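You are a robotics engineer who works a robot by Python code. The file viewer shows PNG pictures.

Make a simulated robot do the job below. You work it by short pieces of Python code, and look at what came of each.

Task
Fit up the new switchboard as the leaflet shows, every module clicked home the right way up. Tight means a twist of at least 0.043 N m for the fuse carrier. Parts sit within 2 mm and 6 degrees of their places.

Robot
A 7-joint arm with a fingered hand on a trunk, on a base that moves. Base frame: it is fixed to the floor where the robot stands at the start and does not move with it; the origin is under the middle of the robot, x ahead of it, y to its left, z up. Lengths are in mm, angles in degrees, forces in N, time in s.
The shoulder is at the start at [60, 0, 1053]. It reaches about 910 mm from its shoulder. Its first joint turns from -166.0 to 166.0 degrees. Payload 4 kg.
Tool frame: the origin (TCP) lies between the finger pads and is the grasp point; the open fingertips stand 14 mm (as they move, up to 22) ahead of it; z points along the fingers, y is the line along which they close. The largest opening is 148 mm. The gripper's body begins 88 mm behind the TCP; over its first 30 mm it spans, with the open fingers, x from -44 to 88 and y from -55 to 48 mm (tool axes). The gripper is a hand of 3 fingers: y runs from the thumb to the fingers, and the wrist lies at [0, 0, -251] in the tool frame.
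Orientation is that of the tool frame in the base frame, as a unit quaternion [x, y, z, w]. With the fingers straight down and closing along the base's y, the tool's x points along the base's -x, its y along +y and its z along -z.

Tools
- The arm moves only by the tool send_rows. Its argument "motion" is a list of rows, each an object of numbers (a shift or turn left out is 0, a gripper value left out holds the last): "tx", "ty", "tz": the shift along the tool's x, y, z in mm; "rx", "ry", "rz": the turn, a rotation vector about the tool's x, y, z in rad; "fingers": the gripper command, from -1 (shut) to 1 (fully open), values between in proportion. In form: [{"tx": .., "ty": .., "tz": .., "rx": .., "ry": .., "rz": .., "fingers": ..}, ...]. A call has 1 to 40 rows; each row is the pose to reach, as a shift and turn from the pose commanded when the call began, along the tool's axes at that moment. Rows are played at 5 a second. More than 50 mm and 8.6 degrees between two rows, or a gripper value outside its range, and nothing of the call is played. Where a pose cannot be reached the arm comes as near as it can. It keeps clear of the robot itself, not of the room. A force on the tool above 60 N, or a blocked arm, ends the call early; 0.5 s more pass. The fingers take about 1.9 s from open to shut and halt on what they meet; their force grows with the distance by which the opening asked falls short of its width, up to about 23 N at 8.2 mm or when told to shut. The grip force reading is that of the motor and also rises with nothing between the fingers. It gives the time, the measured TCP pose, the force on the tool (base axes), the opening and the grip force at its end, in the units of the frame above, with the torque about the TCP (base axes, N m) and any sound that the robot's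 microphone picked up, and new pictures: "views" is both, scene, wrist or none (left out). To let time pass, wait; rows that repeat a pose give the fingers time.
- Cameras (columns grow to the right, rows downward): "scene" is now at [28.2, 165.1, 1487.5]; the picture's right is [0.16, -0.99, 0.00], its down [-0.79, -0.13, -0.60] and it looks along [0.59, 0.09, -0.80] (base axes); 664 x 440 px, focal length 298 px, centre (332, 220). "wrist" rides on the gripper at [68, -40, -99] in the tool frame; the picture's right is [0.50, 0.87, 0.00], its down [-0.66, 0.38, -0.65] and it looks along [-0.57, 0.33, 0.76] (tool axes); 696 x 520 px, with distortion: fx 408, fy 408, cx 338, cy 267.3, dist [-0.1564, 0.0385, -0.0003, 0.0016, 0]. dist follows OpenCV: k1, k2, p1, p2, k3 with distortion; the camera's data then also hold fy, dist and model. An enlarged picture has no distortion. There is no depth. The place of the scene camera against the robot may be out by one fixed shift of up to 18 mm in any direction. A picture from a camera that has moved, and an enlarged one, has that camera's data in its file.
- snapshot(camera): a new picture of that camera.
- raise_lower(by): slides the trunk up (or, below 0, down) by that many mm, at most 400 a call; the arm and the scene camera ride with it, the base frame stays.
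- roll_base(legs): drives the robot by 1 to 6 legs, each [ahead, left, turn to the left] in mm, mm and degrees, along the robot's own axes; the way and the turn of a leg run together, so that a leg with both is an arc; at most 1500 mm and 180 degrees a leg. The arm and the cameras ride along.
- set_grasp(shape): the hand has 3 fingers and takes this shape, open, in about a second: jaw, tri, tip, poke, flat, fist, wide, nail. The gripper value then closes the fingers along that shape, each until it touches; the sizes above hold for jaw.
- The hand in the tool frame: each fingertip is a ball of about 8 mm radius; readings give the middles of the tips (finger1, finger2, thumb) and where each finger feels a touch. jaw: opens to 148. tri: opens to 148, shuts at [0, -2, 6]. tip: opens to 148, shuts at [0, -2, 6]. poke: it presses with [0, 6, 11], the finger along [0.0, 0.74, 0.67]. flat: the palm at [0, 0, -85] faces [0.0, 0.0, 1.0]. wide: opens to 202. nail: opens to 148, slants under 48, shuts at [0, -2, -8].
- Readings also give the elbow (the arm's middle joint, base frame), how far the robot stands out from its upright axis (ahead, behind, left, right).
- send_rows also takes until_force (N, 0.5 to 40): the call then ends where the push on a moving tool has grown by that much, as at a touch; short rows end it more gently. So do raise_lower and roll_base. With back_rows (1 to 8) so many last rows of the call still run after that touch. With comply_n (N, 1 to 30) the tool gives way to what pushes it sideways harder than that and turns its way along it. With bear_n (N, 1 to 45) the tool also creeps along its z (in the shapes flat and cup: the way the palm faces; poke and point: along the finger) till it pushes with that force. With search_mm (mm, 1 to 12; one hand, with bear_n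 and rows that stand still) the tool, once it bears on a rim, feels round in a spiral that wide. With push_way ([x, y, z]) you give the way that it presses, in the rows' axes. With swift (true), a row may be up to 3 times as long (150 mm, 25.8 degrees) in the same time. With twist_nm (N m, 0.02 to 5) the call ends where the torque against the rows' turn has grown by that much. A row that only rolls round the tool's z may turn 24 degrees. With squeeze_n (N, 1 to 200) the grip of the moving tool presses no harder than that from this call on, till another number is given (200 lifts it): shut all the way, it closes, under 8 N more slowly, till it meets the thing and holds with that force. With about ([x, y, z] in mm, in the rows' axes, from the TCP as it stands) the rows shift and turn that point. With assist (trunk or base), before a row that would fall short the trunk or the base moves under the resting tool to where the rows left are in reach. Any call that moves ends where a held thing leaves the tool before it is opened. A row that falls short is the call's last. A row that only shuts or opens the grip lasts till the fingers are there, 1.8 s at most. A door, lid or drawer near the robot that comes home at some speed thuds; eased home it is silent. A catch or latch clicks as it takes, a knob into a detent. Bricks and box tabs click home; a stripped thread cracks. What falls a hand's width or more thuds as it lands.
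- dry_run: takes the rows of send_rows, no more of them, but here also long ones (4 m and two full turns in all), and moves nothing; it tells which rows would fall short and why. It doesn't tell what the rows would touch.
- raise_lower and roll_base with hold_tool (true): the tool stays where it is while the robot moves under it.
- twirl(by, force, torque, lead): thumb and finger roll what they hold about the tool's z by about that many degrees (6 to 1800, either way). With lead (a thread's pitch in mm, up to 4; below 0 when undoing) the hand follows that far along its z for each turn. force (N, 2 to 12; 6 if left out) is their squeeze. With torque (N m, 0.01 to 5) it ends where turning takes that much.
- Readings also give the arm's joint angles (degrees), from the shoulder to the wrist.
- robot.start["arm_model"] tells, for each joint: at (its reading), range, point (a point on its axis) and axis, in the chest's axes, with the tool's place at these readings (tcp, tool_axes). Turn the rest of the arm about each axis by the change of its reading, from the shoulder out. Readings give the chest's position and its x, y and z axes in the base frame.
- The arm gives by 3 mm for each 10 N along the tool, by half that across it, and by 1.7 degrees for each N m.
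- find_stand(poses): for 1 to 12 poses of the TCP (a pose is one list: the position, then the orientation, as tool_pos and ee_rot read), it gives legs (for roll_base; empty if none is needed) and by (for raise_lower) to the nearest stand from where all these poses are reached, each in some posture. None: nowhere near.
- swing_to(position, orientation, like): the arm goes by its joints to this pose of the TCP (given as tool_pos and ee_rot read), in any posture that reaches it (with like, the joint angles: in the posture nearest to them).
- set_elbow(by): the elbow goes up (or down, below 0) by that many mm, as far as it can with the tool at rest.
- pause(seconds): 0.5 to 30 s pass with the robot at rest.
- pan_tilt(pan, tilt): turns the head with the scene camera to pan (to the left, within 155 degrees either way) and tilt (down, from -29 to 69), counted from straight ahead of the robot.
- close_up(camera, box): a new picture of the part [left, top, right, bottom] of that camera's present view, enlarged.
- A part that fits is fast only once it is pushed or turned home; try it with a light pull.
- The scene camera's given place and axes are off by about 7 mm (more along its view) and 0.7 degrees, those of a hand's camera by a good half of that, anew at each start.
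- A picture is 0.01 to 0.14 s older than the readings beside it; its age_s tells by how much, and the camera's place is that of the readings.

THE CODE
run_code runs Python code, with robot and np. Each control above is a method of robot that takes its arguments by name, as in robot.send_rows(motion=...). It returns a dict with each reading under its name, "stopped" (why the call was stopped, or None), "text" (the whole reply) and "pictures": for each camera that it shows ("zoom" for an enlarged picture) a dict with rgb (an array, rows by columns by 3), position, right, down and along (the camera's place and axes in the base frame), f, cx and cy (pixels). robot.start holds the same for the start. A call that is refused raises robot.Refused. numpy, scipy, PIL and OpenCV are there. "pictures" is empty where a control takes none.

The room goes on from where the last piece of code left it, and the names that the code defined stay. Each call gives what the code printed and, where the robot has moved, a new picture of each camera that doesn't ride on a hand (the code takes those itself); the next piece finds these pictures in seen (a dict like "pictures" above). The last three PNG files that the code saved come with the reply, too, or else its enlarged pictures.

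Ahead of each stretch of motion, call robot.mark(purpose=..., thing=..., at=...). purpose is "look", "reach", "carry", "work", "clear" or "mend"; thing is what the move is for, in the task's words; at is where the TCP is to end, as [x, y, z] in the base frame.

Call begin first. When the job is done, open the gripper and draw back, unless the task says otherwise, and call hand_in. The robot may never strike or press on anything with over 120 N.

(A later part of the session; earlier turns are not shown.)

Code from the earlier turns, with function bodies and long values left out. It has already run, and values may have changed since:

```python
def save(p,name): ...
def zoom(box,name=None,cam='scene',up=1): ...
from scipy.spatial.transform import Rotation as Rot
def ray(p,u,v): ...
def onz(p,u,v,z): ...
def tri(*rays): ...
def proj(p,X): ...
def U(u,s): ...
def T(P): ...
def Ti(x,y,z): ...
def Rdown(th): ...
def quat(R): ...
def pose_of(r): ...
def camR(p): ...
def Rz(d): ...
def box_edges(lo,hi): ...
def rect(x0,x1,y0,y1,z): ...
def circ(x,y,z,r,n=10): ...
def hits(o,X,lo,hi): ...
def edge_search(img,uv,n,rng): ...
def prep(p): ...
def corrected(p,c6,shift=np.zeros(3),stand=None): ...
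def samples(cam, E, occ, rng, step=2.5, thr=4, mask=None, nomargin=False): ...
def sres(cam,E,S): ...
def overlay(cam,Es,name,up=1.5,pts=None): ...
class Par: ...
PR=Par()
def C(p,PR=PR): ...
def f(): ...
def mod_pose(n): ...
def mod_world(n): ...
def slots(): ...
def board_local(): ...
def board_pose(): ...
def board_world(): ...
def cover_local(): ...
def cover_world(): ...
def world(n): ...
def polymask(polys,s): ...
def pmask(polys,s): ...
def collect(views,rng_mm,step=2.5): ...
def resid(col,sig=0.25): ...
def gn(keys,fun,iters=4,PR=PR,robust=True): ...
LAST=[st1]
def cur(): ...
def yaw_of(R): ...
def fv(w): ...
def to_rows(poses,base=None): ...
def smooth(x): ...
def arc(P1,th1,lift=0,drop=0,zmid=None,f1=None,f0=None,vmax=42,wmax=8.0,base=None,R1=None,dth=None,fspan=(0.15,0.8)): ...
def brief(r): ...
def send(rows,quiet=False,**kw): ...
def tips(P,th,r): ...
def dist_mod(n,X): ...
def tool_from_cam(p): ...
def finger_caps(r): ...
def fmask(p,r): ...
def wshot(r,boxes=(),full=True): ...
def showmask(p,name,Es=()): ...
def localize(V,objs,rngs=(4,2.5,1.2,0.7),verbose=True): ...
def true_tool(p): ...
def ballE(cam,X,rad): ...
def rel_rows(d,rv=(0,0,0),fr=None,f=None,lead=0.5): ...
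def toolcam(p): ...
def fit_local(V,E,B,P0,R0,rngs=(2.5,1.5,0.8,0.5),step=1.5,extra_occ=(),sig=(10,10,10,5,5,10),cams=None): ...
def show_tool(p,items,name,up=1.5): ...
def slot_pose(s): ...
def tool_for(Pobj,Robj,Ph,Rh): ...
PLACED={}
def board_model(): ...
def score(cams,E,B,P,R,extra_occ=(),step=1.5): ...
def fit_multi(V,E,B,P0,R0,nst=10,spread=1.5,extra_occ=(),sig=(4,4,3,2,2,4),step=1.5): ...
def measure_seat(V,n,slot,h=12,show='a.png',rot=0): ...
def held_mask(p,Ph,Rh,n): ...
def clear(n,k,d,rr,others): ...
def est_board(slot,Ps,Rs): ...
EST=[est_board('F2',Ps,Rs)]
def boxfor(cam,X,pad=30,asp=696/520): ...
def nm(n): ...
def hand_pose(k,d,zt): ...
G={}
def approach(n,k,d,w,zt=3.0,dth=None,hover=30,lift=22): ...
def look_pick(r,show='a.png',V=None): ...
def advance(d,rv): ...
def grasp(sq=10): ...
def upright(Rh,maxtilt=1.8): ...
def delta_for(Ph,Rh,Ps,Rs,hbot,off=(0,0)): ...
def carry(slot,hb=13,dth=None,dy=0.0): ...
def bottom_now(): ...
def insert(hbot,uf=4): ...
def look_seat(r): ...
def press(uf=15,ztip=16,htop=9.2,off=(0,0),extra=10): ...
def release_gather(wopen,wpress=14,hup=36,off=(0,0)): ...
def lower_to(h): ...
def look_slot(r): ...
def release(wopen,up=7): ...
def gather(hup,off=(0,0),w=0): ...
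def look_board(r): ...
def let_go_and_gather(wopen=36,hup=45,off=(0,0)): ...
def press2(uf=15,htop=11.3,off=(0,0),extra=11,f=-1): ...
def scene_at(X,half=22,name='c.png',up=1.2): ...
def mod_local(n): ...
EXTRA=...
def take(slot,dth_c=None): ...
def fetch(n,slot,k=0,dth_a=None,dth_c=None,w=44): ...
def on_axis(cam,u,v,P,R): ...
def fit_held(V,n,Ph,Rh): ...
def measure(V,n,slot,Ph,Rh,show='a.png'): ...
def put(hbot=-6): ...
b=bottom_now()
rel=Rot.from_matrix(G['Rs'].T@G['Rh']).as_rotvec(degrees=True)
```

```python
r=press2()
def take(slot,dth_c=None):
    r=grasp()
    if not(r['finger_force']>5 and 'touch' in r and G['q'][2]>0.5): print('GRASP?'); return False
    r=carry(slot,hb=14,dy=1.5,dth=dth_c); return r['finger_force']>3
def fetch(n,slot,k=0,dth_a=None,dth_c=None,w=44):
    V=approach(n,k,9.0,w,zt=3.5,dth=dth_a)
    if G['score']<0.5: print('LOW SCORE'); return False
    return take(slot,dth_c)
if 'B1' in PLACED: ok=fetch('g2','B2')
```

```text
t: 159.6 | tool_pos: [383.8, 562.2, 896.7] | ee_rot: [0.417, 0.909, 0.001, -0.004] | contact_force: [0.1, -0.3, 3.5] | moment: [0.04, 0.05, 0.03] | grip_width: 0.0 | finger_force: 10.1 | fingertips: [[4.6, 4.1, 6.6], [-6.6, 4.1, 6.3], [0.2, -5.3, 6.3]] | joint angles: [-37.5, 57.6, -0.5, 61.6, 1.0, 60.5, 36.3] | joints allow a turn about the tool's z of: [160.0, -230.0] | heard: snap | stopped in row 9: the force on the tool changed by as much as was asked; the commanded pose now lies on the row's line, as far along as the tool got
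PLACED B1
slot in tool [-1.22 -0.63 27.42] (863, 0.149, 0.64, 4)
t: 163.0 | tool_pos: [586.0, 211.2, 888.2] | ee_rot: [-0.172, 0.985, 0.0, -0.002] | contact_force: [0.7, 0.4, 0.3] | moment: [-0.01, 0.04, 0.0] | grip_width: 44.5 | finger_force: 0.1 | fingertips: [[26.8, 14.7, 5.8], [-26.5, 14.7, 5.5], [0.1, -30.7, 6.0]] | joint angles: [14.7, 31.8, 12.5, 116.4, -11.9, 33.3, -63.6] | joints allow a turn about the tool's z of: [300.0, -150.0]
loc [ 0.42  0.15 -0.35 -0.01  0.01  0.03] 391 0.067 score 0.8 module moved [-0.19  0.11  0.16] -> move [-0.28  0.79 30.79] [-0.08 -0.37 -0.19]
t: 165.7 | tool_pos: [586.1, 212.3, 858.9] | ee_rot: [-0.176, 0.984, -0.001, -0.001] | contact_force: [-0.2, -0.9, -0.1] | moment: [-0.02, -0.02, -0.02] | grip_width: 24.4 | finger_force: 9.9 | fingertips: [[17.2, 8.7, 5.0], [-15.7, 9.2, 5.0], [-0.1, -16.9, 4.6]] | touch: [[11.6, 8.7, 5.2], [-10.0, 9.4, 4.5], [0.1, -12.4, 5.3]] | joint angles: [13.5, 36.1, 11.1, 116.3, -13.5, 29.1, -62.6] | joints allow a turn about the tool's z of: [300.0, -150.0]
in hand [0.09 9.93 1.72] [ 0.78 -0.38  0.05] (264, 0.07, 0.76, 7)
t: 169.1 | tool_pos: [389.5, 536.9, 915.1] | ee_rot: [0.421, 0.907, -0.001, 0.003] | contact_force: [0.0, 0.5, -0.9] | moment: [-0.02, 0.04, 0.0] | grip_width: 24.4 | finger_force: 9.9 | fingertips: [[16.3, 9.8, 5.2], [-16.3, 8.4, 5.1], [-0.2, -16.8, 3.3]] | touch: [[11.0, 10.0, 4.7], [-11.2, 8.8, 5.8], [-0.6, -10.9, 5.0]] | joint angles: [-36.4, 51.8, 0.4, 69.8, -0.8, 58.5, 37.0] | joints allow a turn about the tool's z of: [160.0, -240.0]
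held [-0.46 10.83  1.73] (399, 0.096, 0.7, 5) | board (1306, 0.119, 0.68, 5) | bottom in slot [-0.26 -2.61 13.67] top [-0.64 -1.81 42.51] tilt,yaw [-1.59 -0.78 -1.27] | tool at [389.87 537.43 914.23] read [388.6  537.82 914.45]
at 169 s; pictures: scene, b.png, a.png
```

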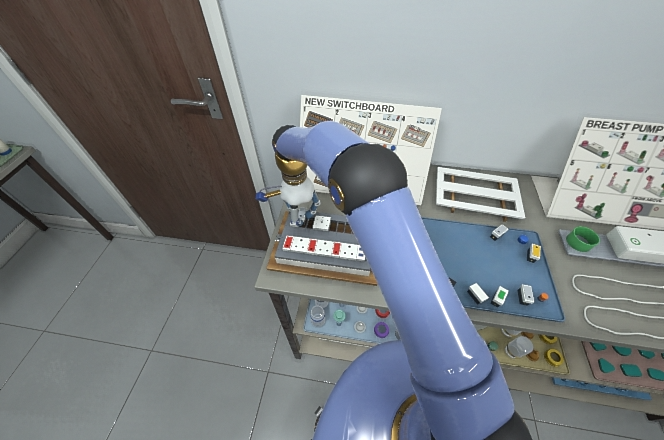

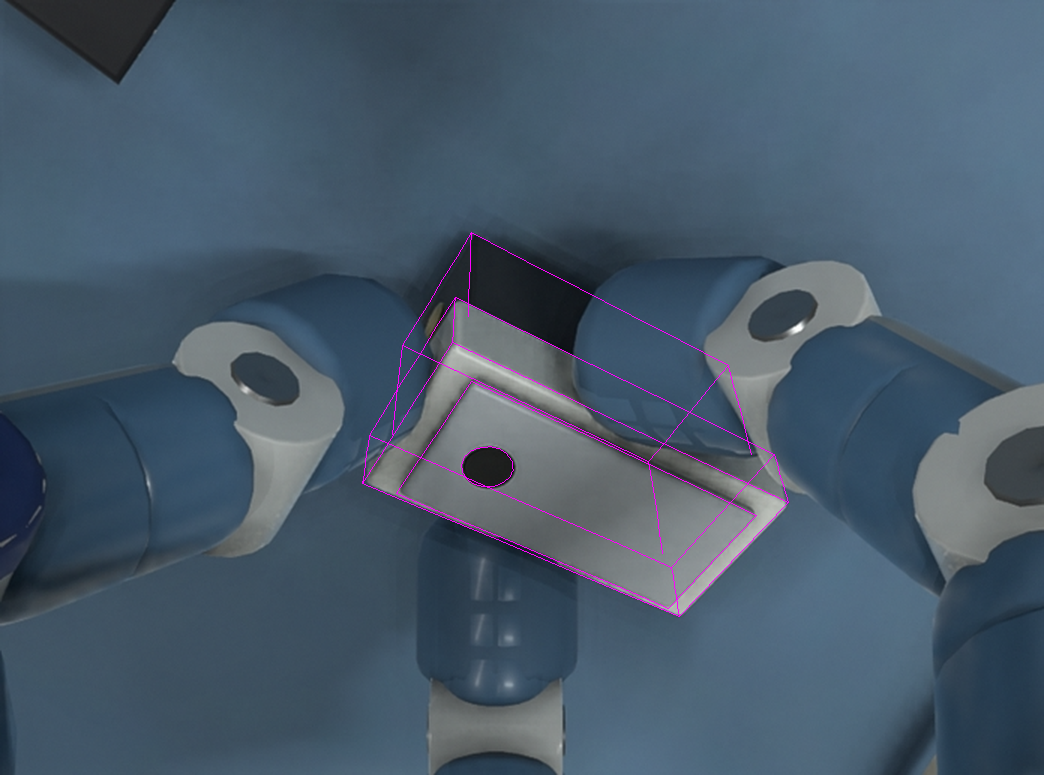

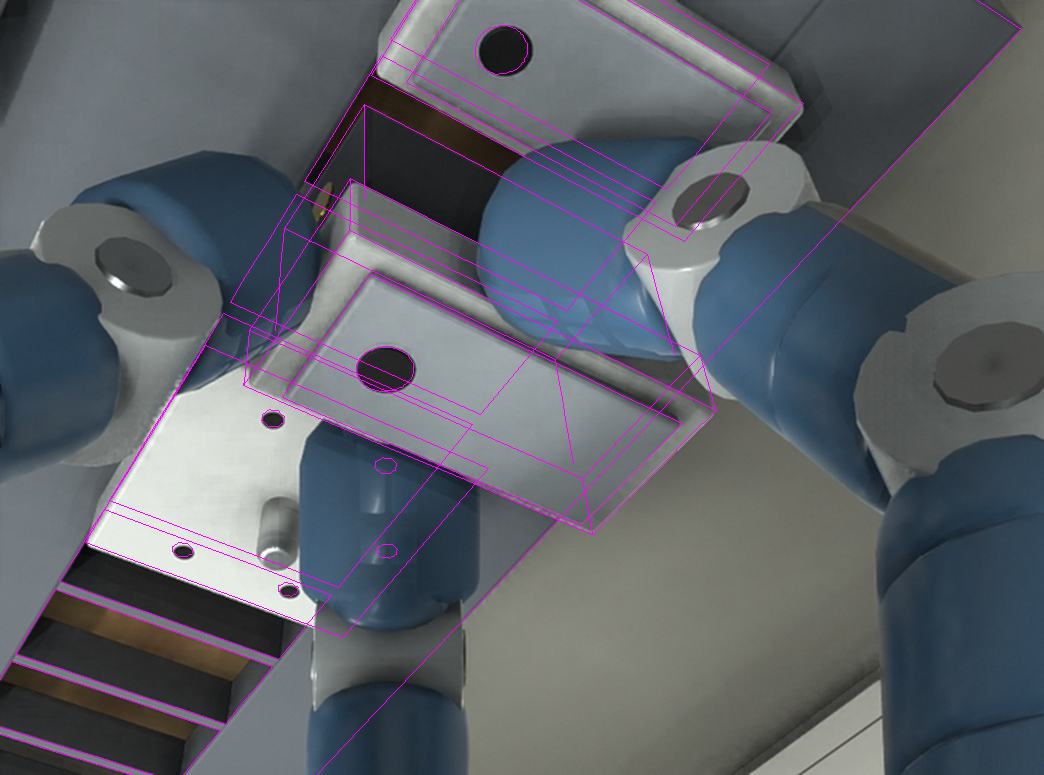

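```python
def put(hbot=-6):
    if G['q1'][2]<0.58 or G['q2'][2]<0.58: print('POOR FIT'); return False
    r=lower_to(2.5); b=bottom_now(); rel=Rot.from_matrix(G['Rs'].T@G['Rh']).as_rotvec(degrees=True)
    if np.abs(b[:2]).max()>1.6 or np.abs(rel).max()>3 or b[2]<1 or G['q1'][2]<0.58 or G['q2'][2]<0.58: print('CHECK'); return False
    r=insert(hbot,uf=3)
    return bottom_now()[2]<-2.5
ok=put(-5); print(ok); p=scene_at(slot_pose(G['slot'])[0]+[0,0,20])
```

```text
move [-0.74  2.12 11.33] [-0.81  0.67 -1.26]
t: 170.2 | tool_pos: [391.5, 537.1, 902.2] | ee_rot: [0.407, 0.913, 0.008, -0.001] | contact_force: [0.0, -0.9, -0.6] | moment: [0.02, -0.01, 0.02] | grip_width: 23.3 | finger_force: 9.5 | fingertips: [[16.3, 9.8, 5.2], [-15.8, 8.5, 5.8], [-0.3, -17.5, 5.9]] | touch: [[10.9, 10.9, 4.8], [-11.5, 10.6, 3.7], [0.1, -10.6, 4.9]] | joint angles: [-35.6, 52.2, 0.9, 71.5, -1.0, 55.4, 35.1] | joints allow a turn about the tool's z of: [160.0, -240.0]
held [-0.63 11.15  2.02] (433, 0.107, 0.73, 5) | board (1232, 0.125, 0.66, 5) | bottom in slot [1.37 0.77 1.58] top [ 0.87  0.88 30.43] tilt,yaw [-0.23 -1.    0.55] | tool at [392.72 537.66 902.32] read [392.24 536.83 902.44]
t: 171.1 | tool_pos: [391.3, 536.9, 896.4] | ee_rot: [0.414, 0.91, 0.002, -0.002] | contact_force: [0.7, 0.7, 1.5] | moment: [-0.05, -0.06, -0.02] | grip_width: 23.3 | finger_force: 9.6 | fingertips: [[16.3, 9.8, 5.2], [-15.8, 8.5, 5.8], [-0.3, -17.5, 5.9]] | touch: [[11.1, 9.7, 4.7], [-11.4, 8.8, 4.6], [-0.5, -11.0, 4.4]] | joint angles: [-35.6, 53.4, 0.9, 70.1, -0.6, 56.2, 35.7] | joints allow a turn about the tool's z of: [160.0, -240.0]
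held [ 0.2  10.73  0.88] (402, 0.095, 0.65, 5) | board (1214, 0.122, 0.66, 4) | bottom in slot [-0.55 -0.46 -2.93] top [-0.96  0.28 25.92] tilt,yaw [-1.47 -0.83 -0.28] | tool at [391.86 538.48 896.81] read [389.28 538.3  896.55]
True
at 171 s; pictures: scene, a.png, c.png
```

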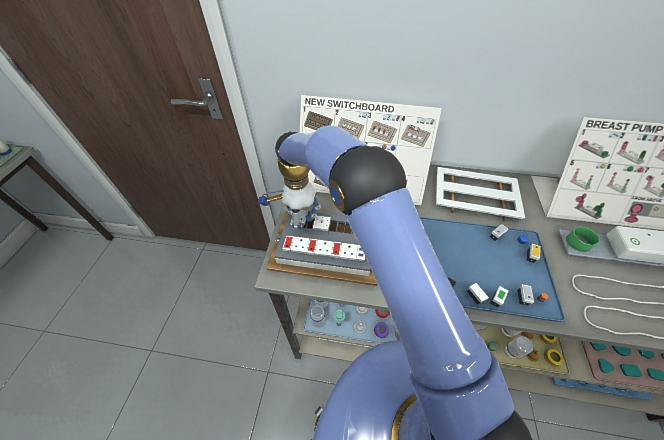

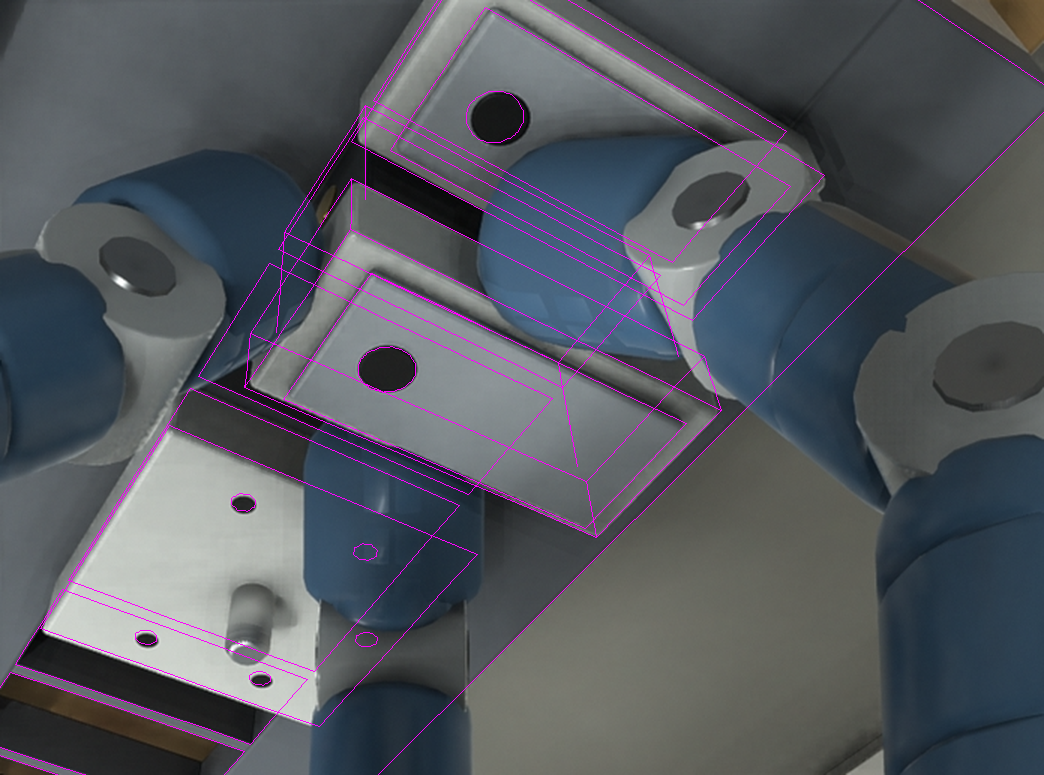

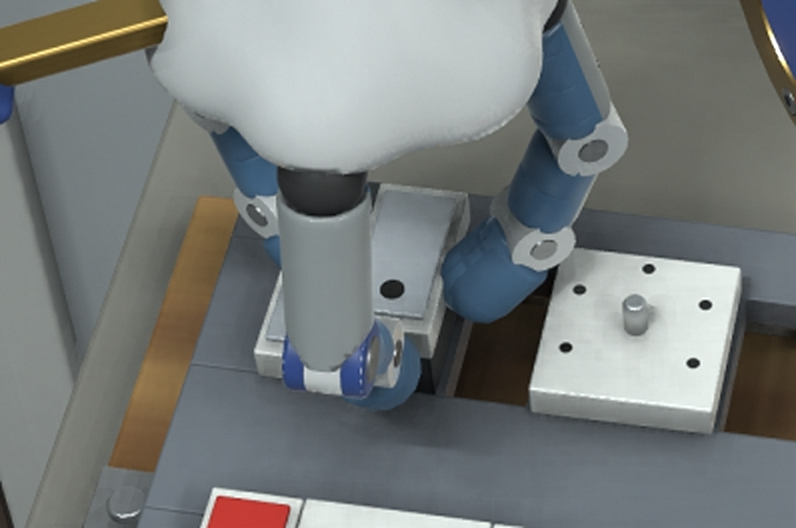

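```python
r=let_go_and_gather(wopen=34,hup=46); p=scene_at(slot_pose(G['slot'])[0]+[0,0,20])
```

```text
t: 173.8 | tool_pos: [398.2, 543.8, 914.2] | ee_rot: [0.413, 0.911, 0.0, 0.001] | contact_force: [0.5, 0.4, 0.2] | moment: [-0.01, 0.0, -0.05] | grip_width: 0.1 | finger_force: 2.2 | fingertips: [[8.1, 4.0, 7.1], [-8.4, 3.7, 7.1], [-0.7, -8.8, 6.1]] | joint angles: [-35.4, 53.4, 0.7, 66.6, -0.8, 60.0, 35.3] | joints allow a turn about the tool's z of: [160.0, -230.0]
slot in tool [-0.24  0.59 44.43] (1134, 0.14, 0.66, 5)
at 174 s; pictures: scene, a.png, c.png
```

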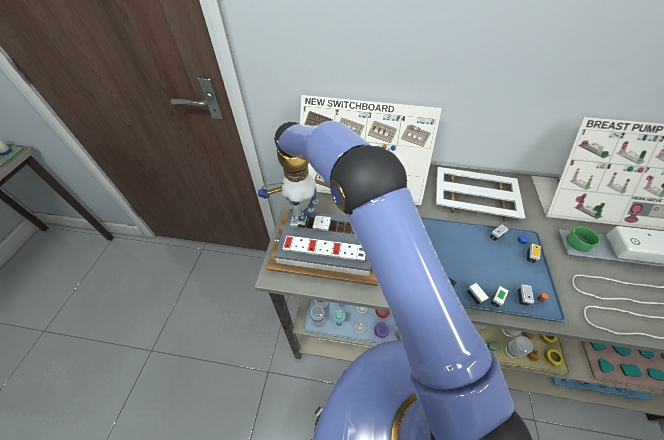

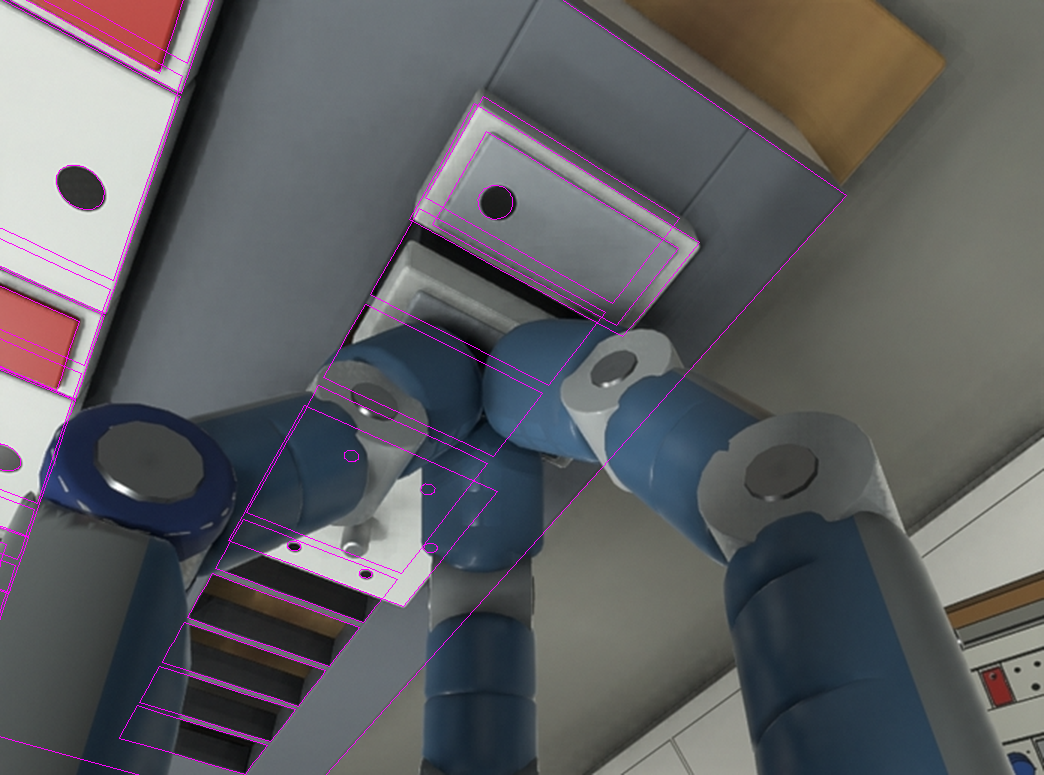

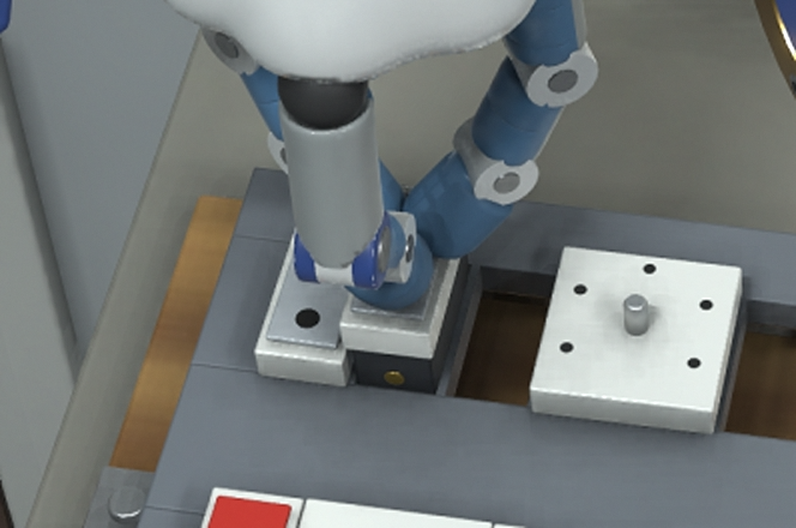

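```python
r=press2()
def fetch(n,slot,k=0,dth_a=None,dth_c=None,w=44):
    V=approach(n,k,9.0,w,zt=4.5,dth=dth_a)
    if G['score']<0.5: print('LOW SCORE'); return False
    return take(slot,dth_c)
if 'B2' in PLACED: ok=fetch('g1','B3')
```

```text
t: 176.2 | tool_pos: [400.2, 545.3, 896.1] | ee_rot: [0.413, 0.911, 0.0, 0.001] | contact_force: [0.0, 0.1, 1.0] | moment: [-0.01, -0.01, 0.01] | grip_width: 0.1 | finger_force: 10.2 | fingertips: [[6.6, 2.7, 5.9], [-5.6, 3.7, 5.9], [-0.2, -5.2, 6.4]] | joint angles: [-35.3, 55.2, 0.7, 66.3, -0.8, 58.4, 35.2] | joints allow a turn about the tool's z of: [160.0, -230.0] | heard: snap | stopped in row 9: the force on the tool changed by as much as was asked; the commanded pose now lies on the row's line, as far along as the tool got
PLACED B2
slot in tool [-0.47 -1.36 26.88] (1076, 0.152, 0.64, 5)
t: 180.3 | tool_pos: [819.5, 149.1, 888.4] | ee_rot: [0.737, 0.676, -0.006, -0.004] | contact_force: [0.7, -0.2, 0.6] | moment: [0.01, 0.01, -0.02] | grip_width: 44.9 | finger_force: 0.0 | fingertips: [[25.7, 14.9, 6.4], [-25.3, 14.9, 6.1], [-0.1, -28.9, 5.9]] | joint angles: [17.3, 57.2, -10.6, 65.2, 10.4, 59.3, 16.6] | joints allow a turn about the tool's z of: [180.0, -220.0]
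loc [-0.16 -2.47 -0.52  0.02 -0.   -0.01] 382 0.094 score 0.72 module moved [-0.03 -0.03  0.12] -> move [ 2.38 -0.95 27.6 ] [-0.76  0.26  0.08]
t: 183.0 | tool_pos: [818.7, 151.9, 857.2] | ee_rot: [0.737, 0.676, 0.003, 0.0] | contact_force: [-0.8, 0.8, -0.8] | moment: [-0.01, -0.02, 0.01] | grip_width: 25.1 | finger_force: 9.8 | fingertips: [[15.6, 8.4, 5.8], [-18.4, 9.4, 4.8], [-0.2, -17.2, 4.8]] | touch: [[10.5, 9.1, 4.9], [-10.5, 9.8, 4.4], [0.4, -12.2, 5.0]] | joint angles: [17.0, 59.0, -10.1, 67.0, 10.9, 54.5, 16.6] | joints allow a turn about the tool's z of: [180.0, -220.0]
in hand [-0.28 10.17  1.87] [ 0.1  -1.11 -0.53] (273, 0.1, 0.71, 5)
t: 187.3 | tool_pos: [404.4, 524.0, 911.1] | ee_rot: [0.429, 0.904, 0.004, 0.002] | contact_force: [0.9, 0.0, -0.9] | moment: [0.03, 0.01, -0.03] | grip_width: 24.3 | finger_force: 10.0 | fingertips: [[16.4, 9.7, 4.1], [-16.7, 9.2, 4.7], [-1.1, -16.1, 4.0]] | touch: [[10.5, 10.3, 5.4], [-11.6, 10.1, 4.4], [-1.0, -9.9, 5.3]] | joint angles: [-34.2, 50.1, 0.9, 73.8, -1.2, 55.7, 36.4] | joints allow a turn about the tool's z of: [160.0, -240.0]
held [-0.19 11.49  1.9 ] (387, 0.077, 0.76, 6) | board (1462, 0.131, 0.67, 4) | bottom in slot [-2.56  1.67 10.79] top [-3.18  2.4  39.63] tilt,yaw [-1.44 -1.25 -1.02] | tool at [405.51 524.4  911.43] read [404.15 524.75 911.41]
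at 187 s; pictures: scene, b.png, a.png
```

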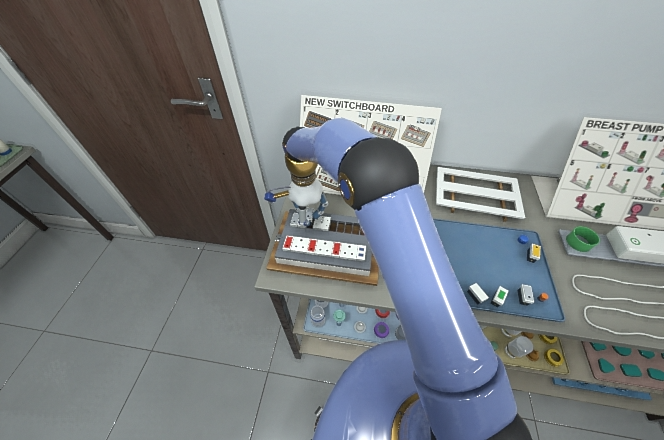

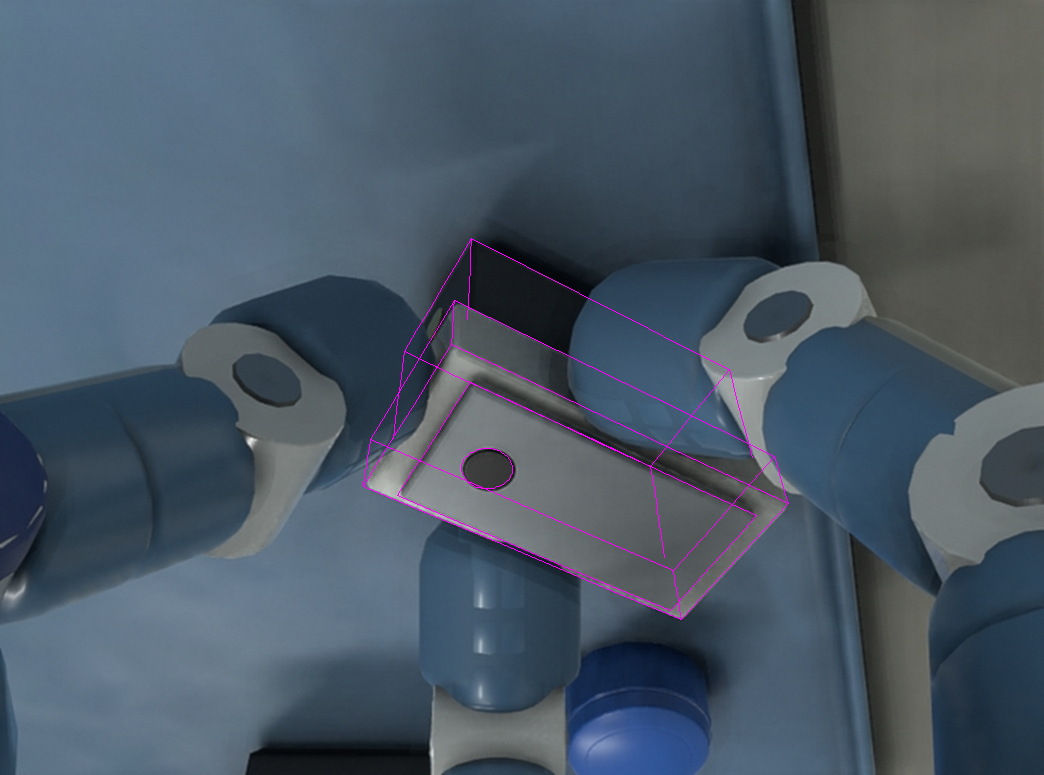

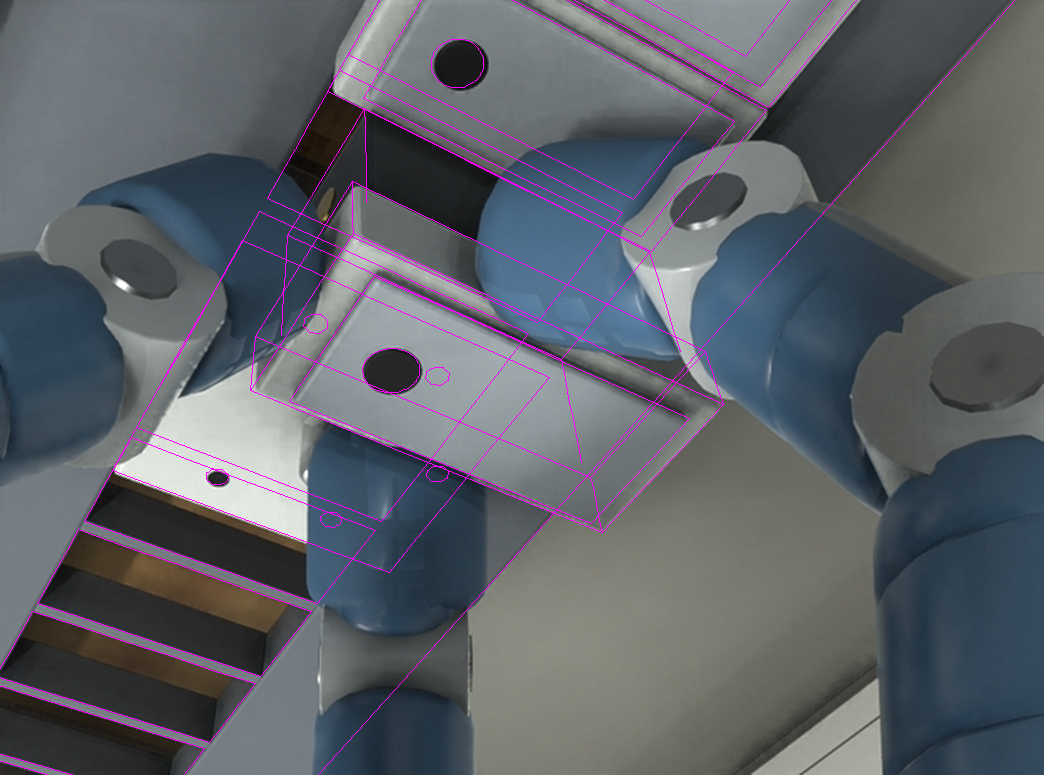

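```python
def grasp(sq=10):
    d,rv=G['move']; rows=rel_rows(d,rv); rows.append(dict(rows[-1],fingers=-1))
    r=send(rows,squeeze_n=sq,views='wrist'); advance(d,rv); n=G['n']
    V=wshot(r,[(170,100,510,355)]); E,B=mod_local(n); Ph,Rh=hand_pose(G['k'],G['d'],G['zt'])
    Ph,Rh,q=fit_held(V,n,Ph-[0,0,1],Rh); G.update(Ph=Ph,Rh=Rh,V=V,q=q)
    P=(EST[0][0]+tool_from_cam(V[0])[0])/2; P[2]=PR.v['mz'][0]+Ph[2]; EST[0]=(P,EST[0][1])
    print('in hand',Ph,Rot.from_matrix(Rh@hand_pose(G['k'],0,0)[1].T).as_rotvec(degrees=True),q); show_tool(V[-1],[(E,Ph,Rh)],'b.png')
    return r
ok=put(-5); print(ok); p=scene_at(slot_pose(G['slot'])[0]+[0,0,20])
```

```text
move [-3.24 -2.12  8.4 ] [-0.72  0.91 -1.  ]
t: 188.2 | tool_pos: [405.5, 518.1, 903.7] | ee_rot: [0.418, 0.909, 0.01, -0.001] | contact_force: [-0.1, 0.3, 0.3] | moment: [0.01, -0.02, -0.01] | grip_width: 24.3 | finger_force: 10.0 | fingertips: [[16.4, 9.7, 4.1], [-16.7, 9.2, 4.7], [-1.1, -16.1, 4.0]] | touch: [[11.3, 10.2, 6.0], [-11.1, 10.5, 5.6], [0.1, -9.6, 4.9]] | joint angles: [-33.6, 49.4, 1.3, 76.7, -1.3, 52.8, 34.9] | joints allow a turn about the tool's z of: [170.0, -240.0]
held [ 0.52 10.9   0.76] (410, 0.114, 0.72, 5) | board (1417, 0.131, 0.68, 6) | bottom in slot [ 0.33 -2.49  4.16] top [ 0.47 -1.45 33.  ] tilt,yaw [-2.06  0.26 -0.54] | tool at [406.02 518.77 903.58] read [405.6  519.05 904.72]
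CHECK
False
at 188 s; pictures: scene, a.png, c.png
```

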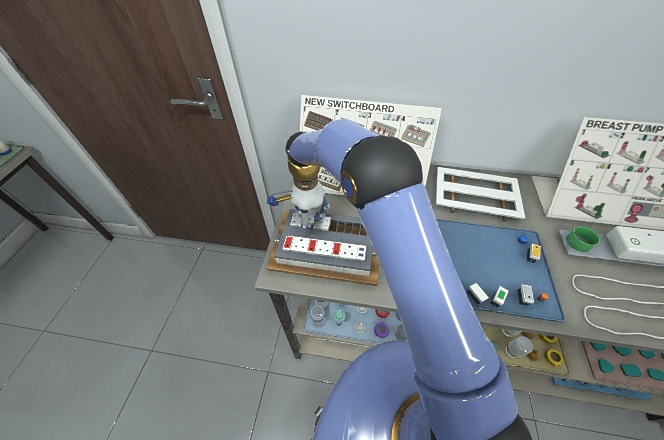

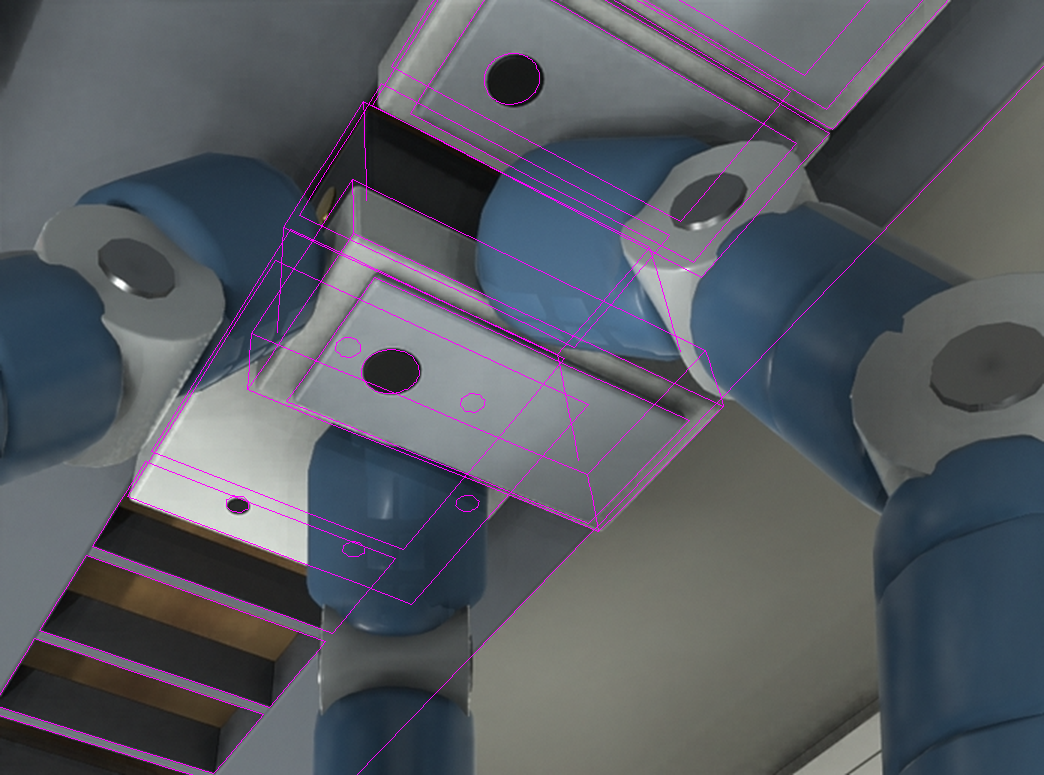

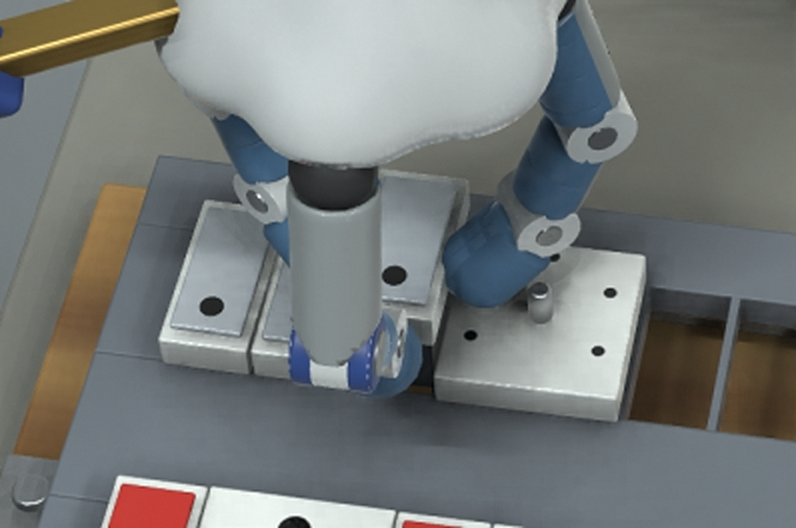

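```python
def fit_zfix(V,E,B,P0,R0,nst=10,spread=1.5):
    cams=[toolcam(p) for p in V]; rs=np.random.RandomState(1); out=[]; sig=(4,4,0.01,2,2,4)
    for i in range(nst):
        dP=rs.randn(3)*spread*[.6,1,0]*(i>1); dR=Rot.from_rotvec(rs.randn(3)*[.8,.5,1.5]*(i>1),degrees=True).as_matrix()
        try: P,R,q=fit_local(V,E,B,P0+dP,R0@dR,rngs=((1.0,0.7,0.5) if i==0 else (2.0,1.3,0.9,0.6,0.5)),sig=sig,cams=cams)
        except Exception: continue
        out.append((score(cams,E,B,P,R),P,R,q))
    out.sort(key=lambda o:-o[0]); s,P,R,q=out[0]
    return P,R,q+(round(float(s),2),int(sum(np.linalg.norm(o[1]-P)<0.3 for o in out)))
fit_held_free=fit_held
def fit_held(V,n,Ph,Rh):
    if G.get('zh') is None: return fit_held_free(V,n,Ph,Rh)
    E,B=mod_local(n); t=np.array(V[0]['r']['fingertips']); R0=hand_pose(G['k'],0,0)[1]; z=G['zh']
    Pt=np.array([(t[0,0]+t[1,0])/2,t[2,1]+5.7+22.3,z])
    best=max([fit_zfix(V,E,B,np.r_[Ph[:2],z],Rh,nst=8),fit_zfix(V,E,B,Pt,R0,nst=12)],key=lambda o:o[2][2])
    if best[2][2]<0.62:
        fr=fit_held_free(V,n,Ph,Rh)
        if fr[2][2]>best[2][2]+0.06: print('free fit is better'); best=fr
    return best
_grasp=grasp
def grasp(sq=10):
    G['zh']=None; r=_grasp(sq); G['zh']=float(G['Ph'][2]); return r
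G['zh']=1.9
G['Ph'],G['Rh'],G['Ps'],G['Rs']=measure(G['V'],G['n'],G['slot'],np.array([-0.19,11.49,1.9]),G['Rh'])
```

```text
held [-0.25 11.43  1.9 ] (387, 0.119, 0.69, 8) | board (1424, 0.131, 0.68, 5) | bottom in slot [ 1.   -1.32  3.  ] top [ 1.23 -0.89 31.85] tilt,yaw [-0.84  0.45  0.18] | tool at [406.01 518.76 903.58] read [405.6  519.05 904.72]
at 188 s; pictures: a.png
```

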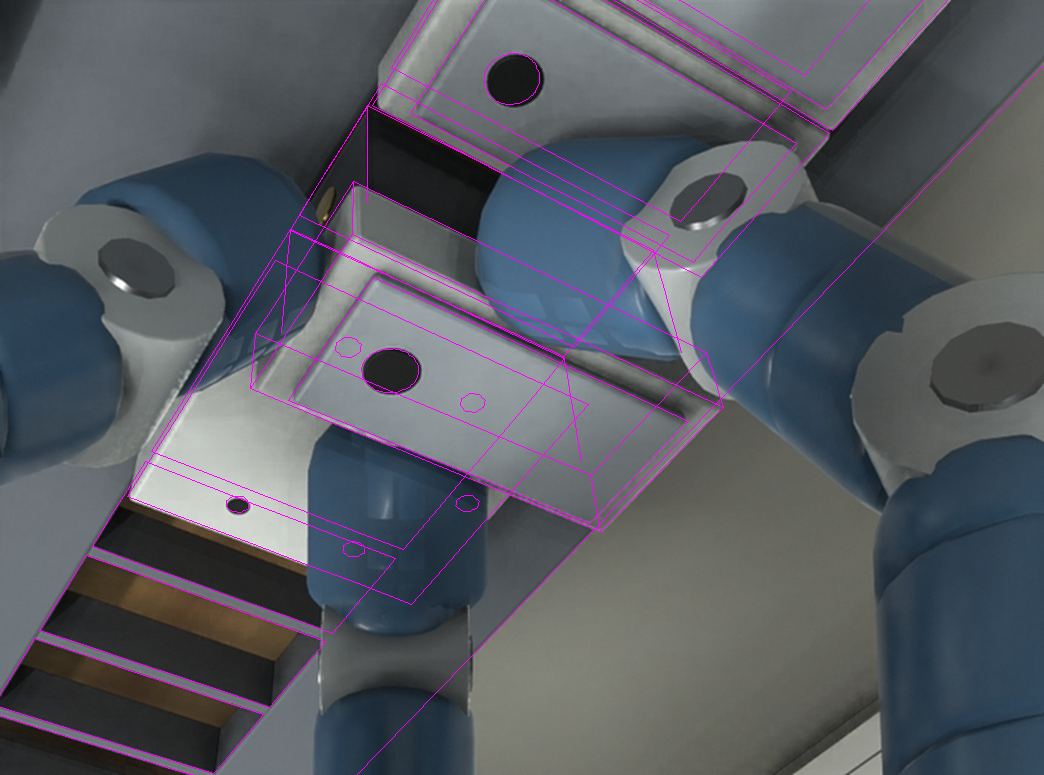

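```python
r=insert(-5,uf=3); p=scene_at(slot_pose(G['slot'])[0]+[0,0,20])
```

```text
t: 189.3 | tool_pos: [405.0, 521.9, 897.2] | ee_rot: [0.418, 0.909, 0.01, -0.001] | contact_force: [-0.9, -1.9, 1.6] | moment: [-0.03, -0.01, 0.03] | grip_width: 24.5 | finger_force: 10.0 | fingertips: [[15.4, 8.1, 5.1], [-16.7, 9.2, 4.7], [-0.1, -17.5, 4.1]] | touch: [[10.8, 8.3, 5.1], [-11.3, 10.9, 4.1], [-0.3, -10.6, 4.8]] | joint angles: [-33.7, 50.6, 1.3, 75.8, -1.3, 52.5, 35.0] | joints allow a turn about the tool's z of: [170.0, -240.0]
held [-0.26 11.43  1.9 ] (353, 0.099, 0.64, 7) | board (1352, 0.135, 0.66, 6) | bottom in slot [-0.24 -0.03 -3.69] top [-0.81  0.94 25.14] tilt,yaw [-1.92 -1.13  0.09] | tool at [406.09 521.51 896.86] read [405.67 522.4  897.16]
at 189 s; pictures: scene, a.png, c.png
```

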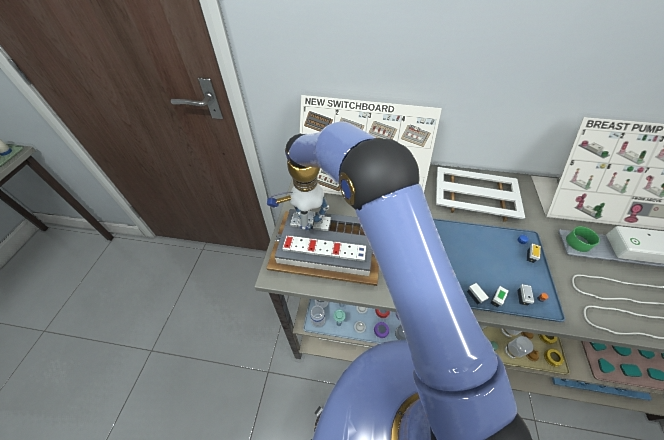

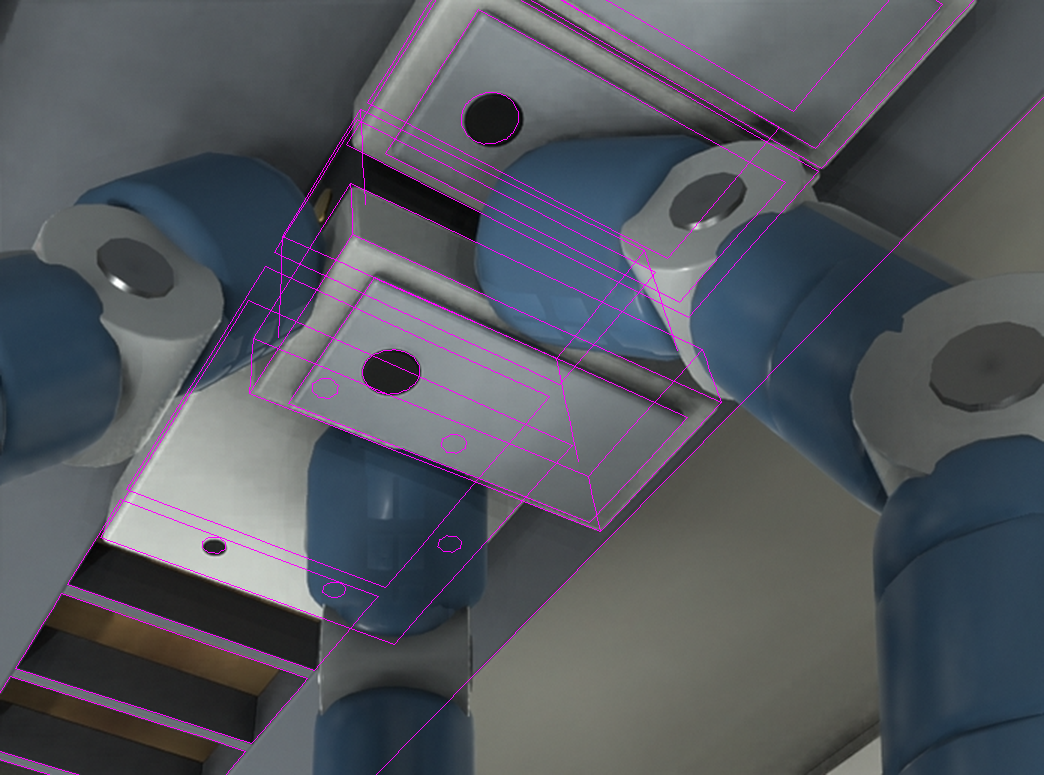

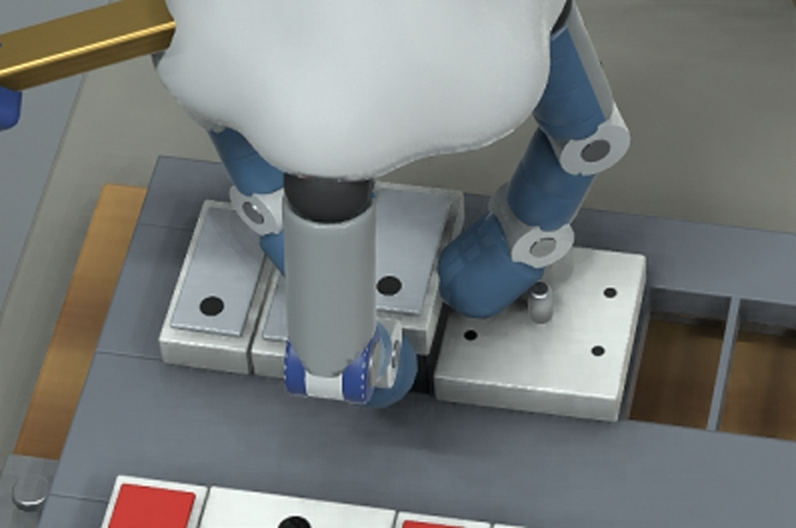

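```python
r=let_go_and_gather(wopen=31,hup=46); r=press2()
if 'B3' in PLACED: ok=fetch('g4','B5',w=42)
```

```text
t: 191.8 | tool_pos: [414.2, 525.8, 915.1] | ee_rot: [0.418, 0.908, 0.001, 0.001] | contact_force: [0.0, -0.3, 0.2] | moment: [0.03, 0.0, 0.0] | grip_width: 5.7 | finger_force: 0.1 | fingertips: [[9.0, 5.6, 5.6], [-10.8, 5.6, 6.7], [0.4, -8.0, 6.3]] | joint angles: [-33.0, 51.1, 1.3, 71.3, -1.3, 57.5, 34.1] | joints allow a turn about the tool's z of: [160.0, -230.0]
slot in tool [ 0.72 -0.55 44.16] (1208, 0.155, 0.63, 4)
t: 194.1 | tool_pos: [413.3, 527.7, 899.3] | ee_rot: [0.418, 0.908, 0.002, 0.001] | contact_force: [0.7, 0.8, 3.0] | moment: [0.01, 0.01, 0.0] | grip_width: 0.0 | finger_force: 10.2 | fingertips: [[4.9, 3.8, 6.7], [-6.3, 3.1, 5.7], [0.1, -4.7, 6.4]] | joint angles: [-33.1, 52.6, 1.3, 71.6, -1.3, 55.7, 34.3] | joints allow a turn about the tool's z of: [160.0, -230.0] | heard: snap | stopped in row 9: the force on the tool changed by as much as was asked; the commanded pose now lies on the row's line, as far along as the tool got
PLACED B3
slot in tool [-0.51 -0.2  27.56] (1145, 0.159, 0.62, 3)
t: 198.2 | tool_pos: [691.7, -8.4, 888.8] | ee_rot: [0.452, 0.892, -0.002, -0.004] | contact_force: [-0.5, 0.6, -0.3] | moment: [-0.03, -0.01, -0.01] | grip_width: 43.2 | finger_force: 0.0 | fingertips: [[24.4, 14.5, 6.1], [-25.4, 15.2, 5.2], [0.0, -29.4, 6.5]] | joint angles: [34.2, 34.5, -4.1, 109.9, 4.1, 36.3, -37.1] | joints allow a turn about the tool's z of: [260.0, -190.0]
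loc [-1.06 -0.8  -1.18  0.01  0.02 -0.05] 368 0.087 score 0.77 module moved [ 0.09 -0.02 -0.  ] -> move [ 0.11  2.97 29.27] [-0.38 -0.42 -0.22]
t: 200.9 | tool_pos: [691.4, -6.0, 859.4] | ee_rot: [0.452, 0.892, -0.001, -0.001] | contact_force: [0.6, 0.5, -0.3] | moment: [-0.02, 0.0, 0.02] | grip_width: 25.2 | finger_force: 6.5 | fingertips: [[15.3, 8.7, 5.6], [-17.8, 10.2, 5.0], [-0.3, -17.3, 4.0]] | touch: [[10.2, 8.9, 4.4], [-11.5, 11.1, 5.3], [-1.2, -11.7, 4.4]] | joint angles: [33.9, 38.4, -4.0, 110.0, 4.2, 31.9, -36.7] | joints allow a turn about the tool's z of: [260.0, -190.0]
in hand [-1.73 10.38  2.35] [ 0.53  1.2  -0.55] (258, 0.09, 0.78, 3)
t: 204.9 | tool_pos: [446.4, 471.2, 913.6] | ee_rot: [0.426, 0.905, -0.003, 0.005] | contact_force: [0.2, 0.6, 0.1] | moment: [0.01, -0.02, -0.03] | grip_width: 24.8 | finger_force: 6.4 | fingertips: [[15.4, 8.5, 4.8], [-17.8, 10.2, 5.0], [-0.3, -17.3, 4.0]] | touch: [[9.5, 9.7, 5.3], [-11.7, 10.0, 5.3], [-0.2, -10.3, 5.2]] | joint angles: [-27.5, 44.4, 2.2, 84.6, -2.6, 51.4, 31.3] | joints allow a turn about the tool's z of: [180.0, -240.0]
held [-1.18 11.31  2.35] (377, 0.09, 0.72, 7) | board (1133, 0.131, 0.67, 5) | bottom in slot [-1.37 -0.8  12.64] top [-1.69 -0.04 41.49] tilt,yaw [-1.52 -0.62  0.28] | tool at [447.72 471.03 913.85] read [448.12 471.33 914.12]
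at 205 s; pictures: scene, b.png, a.png
```

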